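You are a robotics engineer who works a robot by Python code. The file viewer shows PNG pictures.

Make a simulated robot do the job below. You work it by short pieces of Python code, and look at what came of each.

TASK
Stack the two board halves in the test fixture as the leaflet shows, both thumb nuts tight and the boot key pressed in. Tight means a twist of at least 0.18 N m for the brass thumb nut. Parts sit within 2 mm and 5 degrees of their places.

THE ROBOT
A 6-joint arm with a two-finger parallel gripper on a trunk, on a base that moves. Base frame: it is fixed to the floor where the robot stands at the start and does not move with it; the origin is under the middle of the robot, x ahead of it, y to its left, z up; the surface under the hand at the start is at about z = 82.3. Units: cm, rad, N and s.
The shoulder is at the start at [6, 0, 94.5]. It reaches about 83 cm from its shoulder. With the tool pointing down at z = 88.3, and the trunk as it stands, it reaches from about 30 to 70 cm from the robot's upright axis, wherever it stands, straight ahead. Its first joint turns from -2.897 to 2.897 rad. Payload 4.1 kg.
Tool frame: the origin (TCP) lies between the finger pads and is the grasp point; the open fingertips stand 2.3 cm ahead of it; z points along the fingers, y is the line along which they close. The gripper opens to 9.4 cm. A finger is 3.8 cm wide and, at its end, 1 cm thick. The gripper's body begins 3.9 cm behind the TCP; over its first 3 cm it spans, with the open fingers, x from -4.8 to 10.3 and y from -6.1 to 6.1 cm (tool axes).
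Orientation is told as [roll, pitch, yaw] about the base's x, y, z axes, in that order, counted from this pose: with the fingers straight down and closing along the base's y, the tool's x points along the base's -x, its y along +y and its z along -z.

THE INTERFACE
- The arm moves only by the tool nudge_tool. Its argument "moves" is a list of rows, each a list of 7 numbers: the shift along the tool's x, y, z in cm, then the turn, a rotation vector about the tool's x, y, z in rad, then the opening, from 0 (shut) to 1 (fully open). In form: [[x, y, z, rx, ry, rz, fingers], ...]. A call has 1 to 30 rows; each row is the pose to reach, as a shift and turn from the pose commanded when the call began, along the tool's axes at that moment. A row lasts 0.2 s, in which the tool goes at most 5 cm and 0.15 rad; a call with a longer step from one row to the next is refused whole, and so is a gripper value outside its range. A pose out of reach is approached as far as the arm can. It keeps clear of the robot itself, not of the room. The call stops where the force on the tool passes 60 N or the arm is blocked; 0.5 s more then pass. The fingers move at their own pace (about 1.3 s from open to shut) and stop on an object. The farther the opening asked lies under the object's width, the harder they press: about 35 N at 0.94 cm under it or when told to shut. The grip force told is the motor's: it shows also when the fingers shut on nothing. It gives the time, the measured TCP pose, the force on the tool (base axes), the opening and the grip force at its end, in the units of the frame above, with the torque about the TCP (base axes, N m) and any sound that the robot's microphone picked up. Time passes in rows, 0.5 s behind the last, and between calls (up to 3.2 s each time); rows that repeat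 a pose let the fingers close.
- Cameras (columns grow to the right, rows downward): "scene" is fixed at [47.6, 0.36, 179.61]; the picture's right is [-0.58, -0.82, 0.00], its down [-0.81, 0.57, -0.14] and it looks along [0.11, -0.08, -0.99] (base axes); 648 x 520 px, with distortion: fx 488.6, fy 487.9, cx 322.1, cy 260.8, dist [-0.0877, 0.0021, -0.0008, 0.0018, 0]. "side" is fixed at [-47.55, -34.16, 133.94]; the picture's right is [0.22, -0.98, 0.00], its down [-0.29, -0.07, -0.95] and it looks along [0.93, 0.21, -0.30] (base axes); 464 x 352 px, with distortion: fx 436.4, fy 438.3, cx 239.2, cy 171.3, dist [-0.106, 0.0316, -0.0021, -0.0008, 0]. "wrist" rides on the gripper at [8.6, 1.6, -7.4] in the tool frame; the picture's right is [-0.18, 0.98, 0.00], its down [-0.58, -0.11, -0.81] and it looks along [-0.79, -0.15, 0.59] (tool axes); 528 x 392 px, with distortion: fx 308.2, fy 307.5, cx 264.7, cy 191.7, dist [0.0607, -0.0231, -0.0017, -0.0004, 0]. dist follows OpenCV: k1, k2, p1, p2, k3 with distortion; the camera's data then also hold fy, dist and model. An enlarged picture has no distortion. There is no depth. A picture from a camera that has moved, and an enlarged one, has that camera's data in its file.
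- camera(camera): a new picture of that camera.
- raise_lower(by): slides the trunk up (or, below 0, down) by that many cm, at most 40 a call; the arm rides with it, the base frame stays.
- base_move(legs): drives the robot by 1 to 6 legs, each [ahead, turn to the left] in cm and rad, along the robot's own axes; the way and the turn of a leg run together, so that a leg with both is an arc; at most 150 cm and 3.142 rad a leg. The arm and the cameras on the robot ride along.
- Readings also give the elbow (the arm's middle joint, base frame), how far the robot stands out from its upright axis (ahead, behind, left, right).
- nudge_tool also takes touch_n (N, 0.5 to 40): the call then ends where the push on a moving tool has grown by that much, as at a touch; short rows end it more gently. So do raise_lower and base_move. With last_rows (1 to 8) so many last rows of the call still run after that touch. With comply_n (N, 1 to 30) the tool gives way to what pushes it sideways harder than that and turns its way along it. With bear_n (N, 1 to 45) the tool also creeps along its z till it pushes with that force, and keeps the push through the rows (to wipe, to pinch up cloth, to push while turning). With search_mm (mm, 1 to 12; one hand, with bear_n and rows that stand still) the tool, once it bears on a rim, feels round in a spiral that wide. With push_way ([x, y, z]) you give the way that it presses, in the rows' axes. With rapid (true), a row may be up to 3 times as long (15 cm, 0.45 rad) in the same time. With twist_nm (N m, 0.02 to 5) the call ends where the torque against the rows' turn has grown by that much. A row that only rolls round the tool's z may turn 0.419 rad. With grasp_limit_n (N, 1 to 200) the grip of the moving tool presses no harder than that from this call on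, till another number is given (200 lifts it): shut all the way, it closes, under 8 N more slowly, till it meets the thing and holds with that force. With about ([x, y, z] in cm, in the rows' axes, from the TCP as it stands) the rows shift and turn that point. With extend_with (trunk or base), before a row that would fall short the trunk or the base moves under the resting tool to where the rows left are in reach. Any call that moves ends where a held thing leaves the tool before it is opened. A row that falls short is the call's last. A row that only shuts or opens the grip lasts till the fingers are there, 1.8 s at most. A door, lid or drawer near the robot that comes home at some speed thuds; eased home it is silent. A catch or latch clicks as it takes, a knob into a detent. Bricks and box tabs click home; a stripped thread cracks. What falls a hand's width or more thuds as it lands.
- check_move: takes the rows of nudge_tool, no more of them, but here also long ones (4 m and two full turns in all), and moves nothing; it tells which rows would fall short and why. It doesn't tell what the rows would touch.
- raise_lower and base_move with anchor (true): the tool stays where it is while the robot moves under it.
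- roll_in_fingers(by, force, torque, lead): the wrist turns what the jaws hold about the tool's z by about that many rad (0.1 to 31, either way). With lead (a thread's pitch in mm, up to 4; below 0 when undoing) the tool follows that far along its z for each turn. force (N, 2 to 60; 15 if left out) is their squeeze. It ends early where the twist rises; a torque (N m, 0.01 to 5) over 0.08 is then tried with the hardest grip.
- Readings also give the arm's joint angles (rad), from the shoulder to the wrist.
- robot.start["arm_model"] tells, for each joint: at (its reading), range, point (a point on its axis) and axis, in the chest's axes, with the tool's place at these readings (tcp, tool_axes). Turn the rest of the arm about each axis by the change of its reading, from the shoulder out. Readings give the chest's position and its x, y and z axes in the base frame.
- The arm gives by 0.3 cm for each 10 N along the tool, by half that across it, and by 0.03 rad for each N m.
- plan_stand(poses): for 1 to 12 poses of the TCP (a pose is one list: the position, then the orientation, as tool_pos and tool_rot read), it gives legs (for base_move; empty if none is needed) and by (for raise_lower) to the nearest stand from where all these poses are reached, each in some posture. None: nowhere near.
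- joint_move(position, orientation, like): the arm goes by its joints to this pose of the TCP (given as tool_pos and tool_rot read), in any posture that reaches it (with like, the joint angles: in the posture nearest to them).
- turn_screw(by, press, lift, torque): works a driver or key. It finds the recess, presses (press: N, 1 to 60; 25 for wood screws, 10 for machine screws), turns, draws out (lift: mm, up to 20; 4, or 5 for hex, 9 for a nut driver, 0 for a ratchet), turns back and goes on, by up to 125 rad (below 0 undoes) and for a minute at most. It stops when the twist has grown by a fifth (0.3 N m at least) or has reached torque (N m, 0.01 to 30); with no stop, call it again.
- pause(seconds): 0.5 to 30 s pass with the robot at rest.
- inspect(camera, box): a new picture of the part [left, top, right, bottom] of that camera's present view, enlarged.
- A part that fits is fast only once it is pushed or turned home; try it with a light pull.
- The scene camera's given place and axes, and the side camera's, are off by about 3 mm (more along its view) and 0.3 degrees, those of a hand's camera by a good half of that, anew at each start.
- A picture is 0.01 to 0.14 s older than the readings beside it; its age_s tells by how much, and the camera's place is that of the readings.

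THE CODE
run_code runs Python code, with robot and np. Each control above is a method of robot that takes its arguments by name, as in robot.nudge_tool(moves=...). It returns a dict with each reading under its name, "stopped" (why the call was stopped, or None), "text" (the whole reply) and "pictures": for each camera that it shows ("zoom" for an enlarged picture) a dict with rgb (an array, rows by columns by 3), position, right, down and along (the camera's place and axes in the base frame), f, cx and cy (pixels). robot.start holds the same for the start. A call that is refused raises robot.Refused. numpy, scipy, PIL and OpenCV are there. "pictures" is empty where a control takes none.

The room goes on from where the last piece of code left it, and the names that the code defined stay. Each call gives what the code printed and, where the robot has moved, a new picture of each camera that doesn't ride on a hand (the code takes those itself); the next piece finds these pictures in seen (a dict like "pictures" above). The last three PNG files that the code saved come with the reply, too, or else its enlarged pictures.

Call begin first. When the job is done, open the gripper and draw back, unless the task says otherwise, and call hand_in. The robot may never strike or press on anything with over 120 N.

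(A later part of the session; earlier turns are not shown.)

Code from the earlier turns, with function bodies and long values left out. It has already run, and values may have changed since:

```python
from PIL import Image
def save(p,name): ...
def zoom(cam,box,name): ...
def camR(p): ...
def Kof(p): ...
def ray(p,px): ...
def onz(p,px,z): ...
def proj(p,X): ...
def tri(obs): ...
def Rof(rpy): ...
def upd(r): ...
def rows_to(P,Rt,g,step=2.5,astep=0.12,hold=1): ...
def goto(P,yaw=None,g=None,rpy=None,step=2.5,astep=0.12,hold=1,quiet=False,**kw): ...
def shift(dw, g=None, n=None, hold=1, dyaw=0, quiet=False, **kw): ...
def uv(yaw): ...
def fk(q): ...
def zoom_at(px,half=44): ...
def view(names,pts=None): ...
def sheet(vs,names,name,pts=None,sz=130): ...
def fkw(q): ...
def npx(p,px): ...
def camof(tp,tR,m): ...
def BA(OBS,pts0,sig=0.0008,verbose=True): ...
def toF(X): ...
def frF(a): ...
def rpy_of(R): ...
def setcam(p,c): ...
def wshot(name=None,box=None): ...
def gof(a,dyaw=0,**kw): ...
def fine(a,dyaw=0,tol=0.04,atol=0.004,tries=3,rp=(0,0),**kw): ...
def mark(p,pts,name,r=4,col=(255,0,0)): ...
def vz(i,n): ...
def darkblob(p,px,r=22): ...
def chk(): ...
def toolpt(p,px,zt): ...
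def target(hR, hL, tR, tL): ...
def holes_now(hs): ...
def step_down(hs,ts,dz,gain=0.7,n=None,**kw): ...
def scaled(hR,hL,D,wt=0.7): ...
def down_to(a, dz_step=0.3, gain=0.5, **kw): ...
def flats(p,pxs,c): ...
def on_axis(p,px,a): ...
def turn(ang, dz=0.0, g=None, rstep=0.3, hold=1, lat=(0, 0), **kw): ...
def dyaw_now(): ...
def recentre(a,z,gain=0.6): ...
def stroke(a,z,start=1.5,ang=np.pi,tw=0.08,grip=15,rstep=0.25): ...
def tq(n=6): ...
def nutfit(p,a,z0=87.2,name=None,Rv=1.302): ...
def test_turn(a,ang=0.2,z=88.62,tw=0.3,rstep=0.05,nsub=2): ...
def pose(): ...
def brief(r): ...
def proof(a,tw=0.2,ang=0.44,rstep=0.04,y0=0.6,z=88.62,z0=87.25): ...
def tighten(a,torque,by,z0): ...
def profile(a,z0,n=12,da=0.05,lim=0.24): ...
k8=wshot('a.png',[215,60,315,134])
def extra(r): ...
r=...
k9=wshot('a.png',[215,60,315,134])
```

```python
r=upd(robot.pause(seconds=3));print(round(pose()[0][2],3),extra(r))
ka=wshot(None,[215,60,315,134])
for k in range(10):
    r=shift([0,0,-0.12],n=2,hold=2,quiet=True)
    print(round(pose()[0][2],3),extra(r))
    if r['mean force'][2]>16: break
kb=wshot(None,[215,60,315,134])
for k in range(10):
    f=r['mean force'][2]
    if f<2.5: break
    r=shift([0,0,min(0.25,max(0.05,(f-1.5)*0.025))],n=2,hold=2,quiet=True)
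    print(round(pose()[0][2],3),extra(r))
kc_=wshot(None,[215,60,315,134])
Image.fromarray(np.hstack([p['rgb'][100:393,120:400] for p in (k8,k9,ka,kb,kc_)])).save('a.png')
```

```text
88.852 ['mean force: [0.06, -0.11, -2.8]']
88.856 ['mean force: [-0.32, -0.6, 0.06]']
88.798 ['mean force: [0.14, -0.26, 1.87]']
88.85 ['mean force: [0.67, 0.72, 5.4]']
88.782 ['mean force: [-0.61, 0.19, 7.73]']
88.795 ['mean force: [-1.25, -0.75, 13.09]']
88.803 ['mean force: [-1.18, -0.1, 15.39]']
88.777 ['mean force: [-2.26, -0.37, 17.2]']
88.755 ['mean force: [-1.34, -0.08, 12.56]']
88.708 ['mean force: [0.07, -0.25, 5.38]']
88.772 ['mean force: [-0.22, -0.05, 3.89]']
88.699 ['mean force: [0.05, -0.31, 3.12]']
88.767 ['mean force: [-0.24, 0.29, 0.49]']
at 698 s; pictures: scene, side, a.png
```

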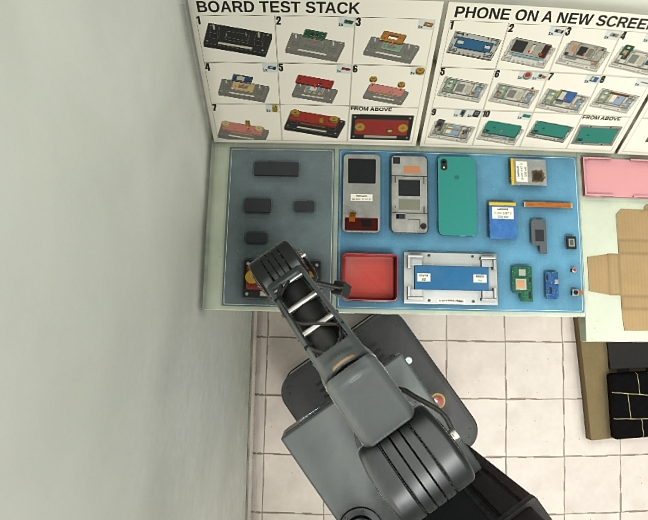

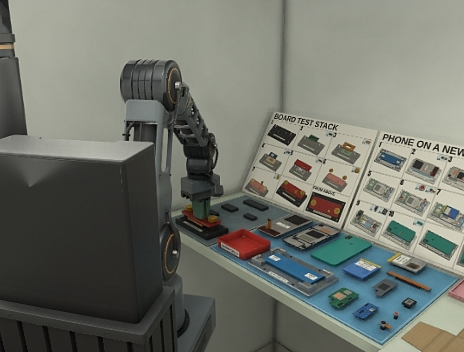

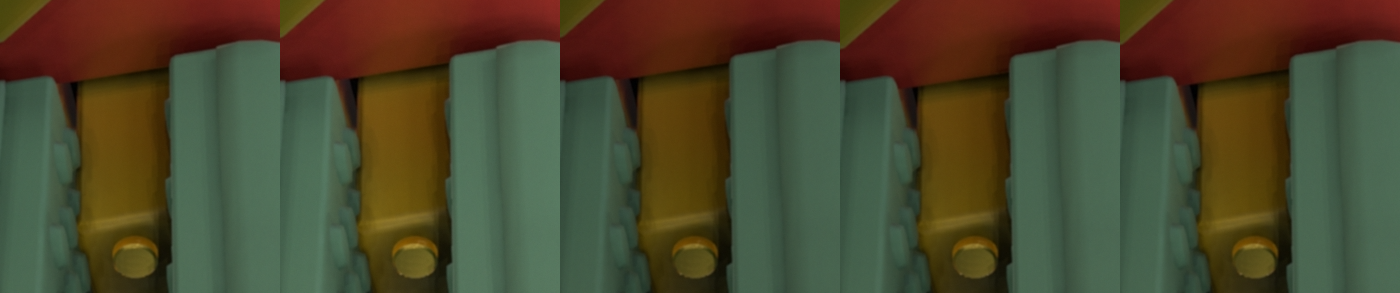

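```python
shift([0,0,0],g=0.22,hold=4)
shift([0,0,3.2],n=4,hold=0)
gof([4.5,-0.5,92.5],dyaw=0,g=1.0,hold=3)
w=wshot();c=proj(w,frF([1.5,-0.5,86.5]));print(c)
e1=wshot('a.png',[c[0]-120,max(0,c[1]-89),c[0]+120,max(0,c[1]-89)+178])
c=proj(w,frF([2.1,-1,86.7]));e1z=wshot(None,[c[0]-44,c[1]-33,c[0]+44,c[1]+33])
gof([0.5,-4.5,92.5],dyaw=-np.pi/2,hold=2)
w=wshot();c=proj(w,frF([0,-0.5,86]));print(c)
e2=wshot('b.png',[c[0]-160,max(0,c[1]-110),c[0]+160,max(0,c[1]-110)+237])
c=proj(w,frF([2.1,-1,86.7]));e2z=wshot(None,[c[0]-44,c[1]-33,c[0]+44,c[1]+33])
Image.fromarray(np.hstack([e1z['rgb'],e2z['rgb']])).save('c.png')
```

```text
t 700.2 uvz [ 1.432 -0.892 88.767] rp,dyaw [ 0.002 -0.001 -0.002] F [-0.9, -0.6, 1.3] T [-0.03, 0.01, -0.01] w 2.07 gf 0.2 stop None [('mean force', [-0.01, -0.07, 0.02])]
t 701.4 uvz [ 1.469 -0.811 92.033] rp,dyaw [ 0.002 -0.002 -0.002] F [-0.5, -0.6, -0.7] T [-0.01, -0.01, 0.0] w 2.07 gf 0.1 stop None []
t 702.8 uvz [ 4.48  -0.506 92.437] rp,dyaw [ 0.005  0.001 -0.001] F [0.6, 0.3, -1.2] T [0.02, -0.01, 0.0] w 9.41 gf 0.0 stop None [('mean force', [-0.11, -0.19, 0.16])]
[276.146 124.901]
t 706.0 uvz [ 0.506 -4.502 92.492] rp,dyaw [-0.003 -0.003 -1.569] F [-0.9, -0.4, 0.4] T [0.02, -0.03, 0.03] w 9.41 gf 0.0 stop None [('mean force', [0.19, 0.35, -0.22])]
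[287.486 129.708]
at 706 s; pictures: scene, side, a.png, b.png, c.png
```

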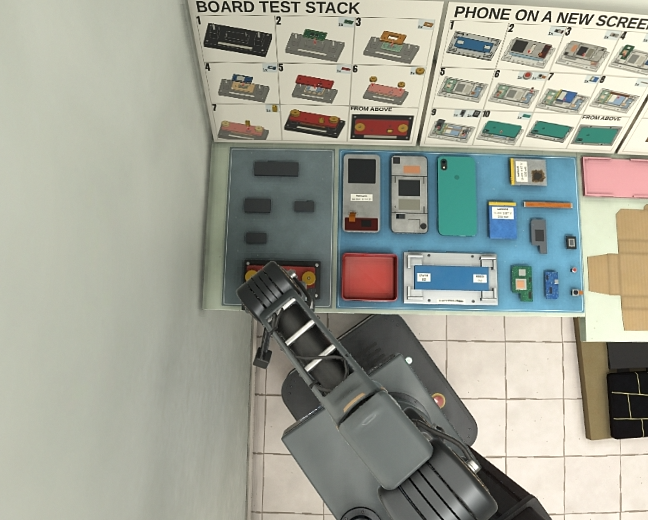

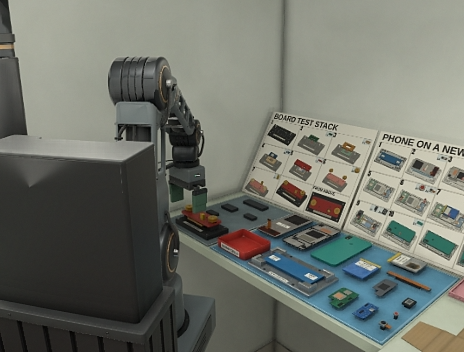

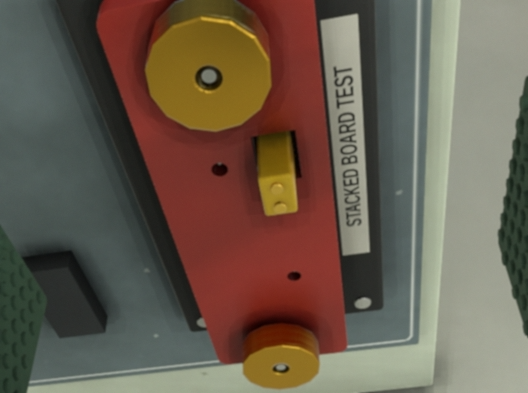

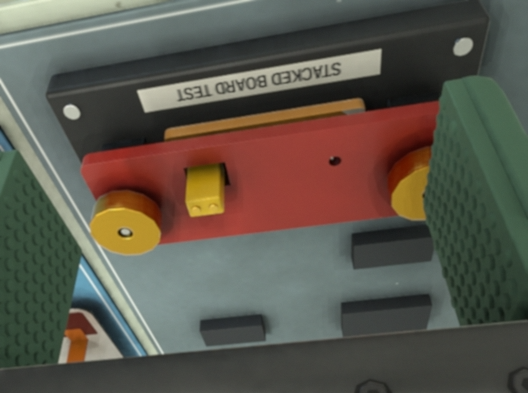

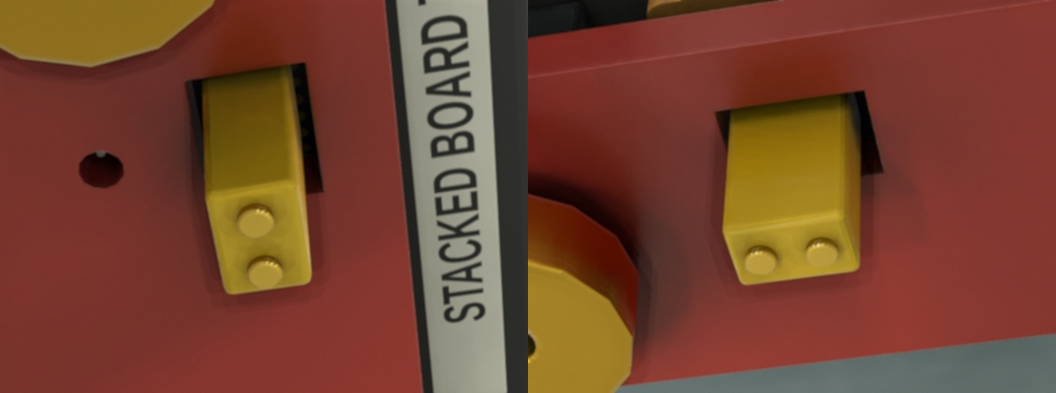

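```python
R_={}
for n,a,b in [('dotR',(255,221),(232,261)),('dotL',(265,273),(294,252)),('winFR',(305,62),(187,111)),('winFL',(324,192),(336,90)),('pin',(100,154),None)]:
    if b is None: print(n,toF(onz(e1z,a,85.78)));continue
    X,e=tri([(e1z,a),(e2z,b)]);R_[n]=toF(X);print(n,R_[n],e)
d=R_['dotR']-R_['dotL'];print('key centre',(R_['dotR']+R_['dotL'])/2,'yaw deg',np.degrees(np.arctan2(d[1],d[0])))
shift([0,0,8],hold=0)
r=goto([52,-19,103],yaw=0,g=1.0,hold=2)
zoom('scene',[210,140,350,315],'a.png')
zoom('side',[165,185,243,245],'b.png')
zoom('scene',[235,245,330,310],'c.png');
```

```text
dotR [ 2.433 -0.898 87.374] [array([-1. ,  1.5]), array([-1. , -1.2])]
dotL [ 1.819 -0.902 87.37 ] [array([-0.8,  1.1]), array([-0.8, -1. ])]
winFR [ 2.82  -1.467 85.793] [array([-0.9,  1.3]), array([-0.9, -1. ])]
winFL [ 1.312 -1.467 85.799] [array([-0.8,  1.1]), array([-0.9, -1. ])]
pin [ 2.163  0.557 85.78 ]
key centre [ 2.126 -0.9   87.372] yaw deg 0.4074053692709389
t 707.3 uvz [  0.56   -4.6   100.638] rp,dyaw [-0.001 -0.003 -1.566] F [0.3, 0.7, 0.4] T [0.02, 0.02, 0.03] w 9.41 gf 0.1 stop None []
t 709.8 uvz [ 20.672   5.477 102.917] rp,dyaw [ 0.006 -0.002 -0.94 ] F [0.3, -0.1, 0.8] T [-0.02, -0.01, -0.03] w 9.41 gf 0.0 stop None [('mean force', [-0.18, -0.42, 0.25])]
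at 710 s; pictures: scene, side, a.png, b.png, c.png
```

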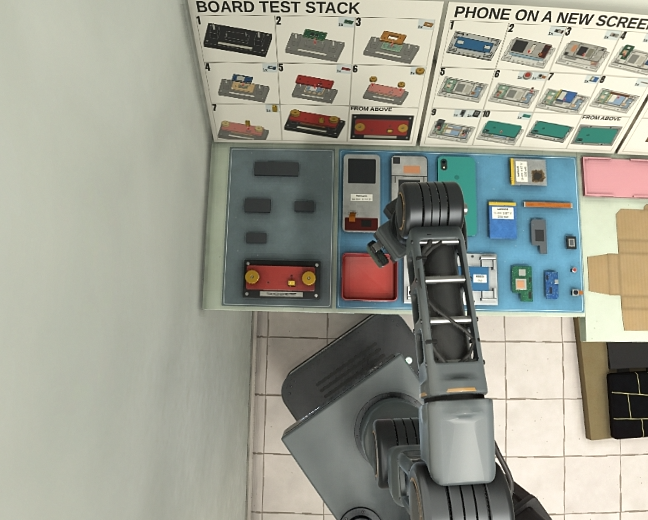

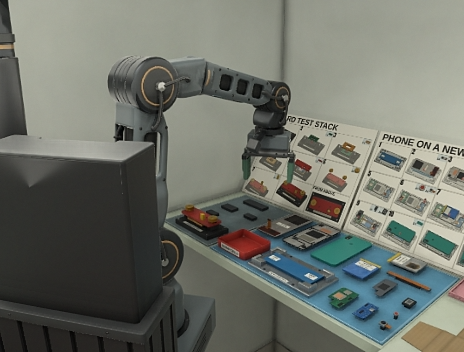

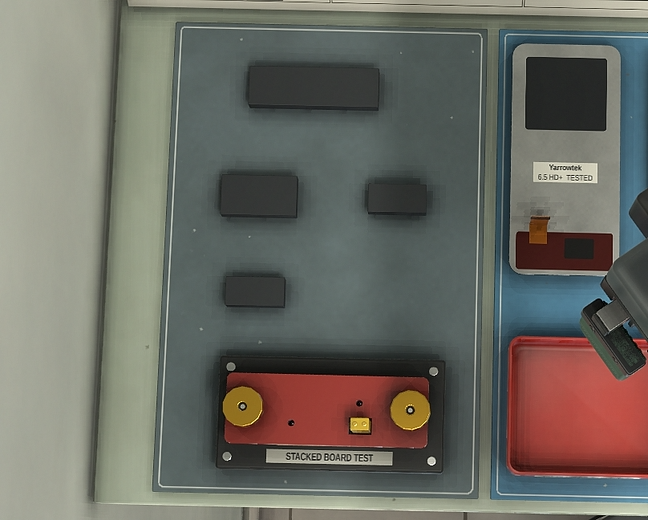

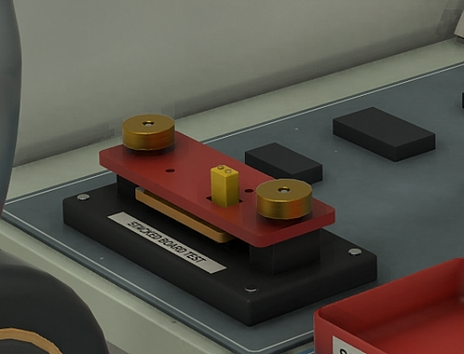

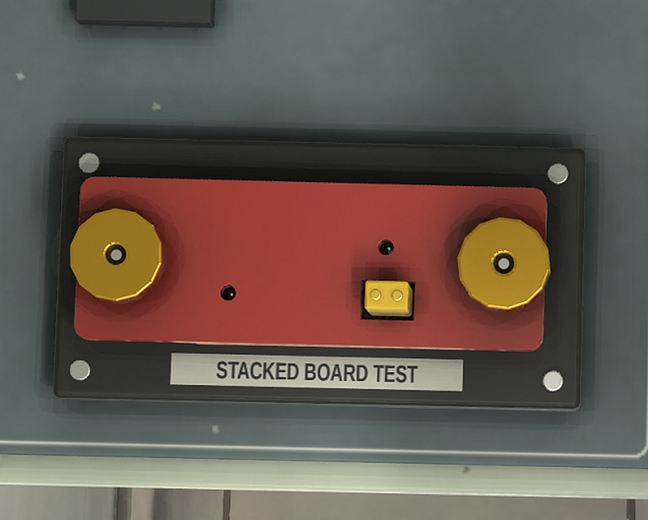

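Request:
hand_in()

```text
Handed in.
```

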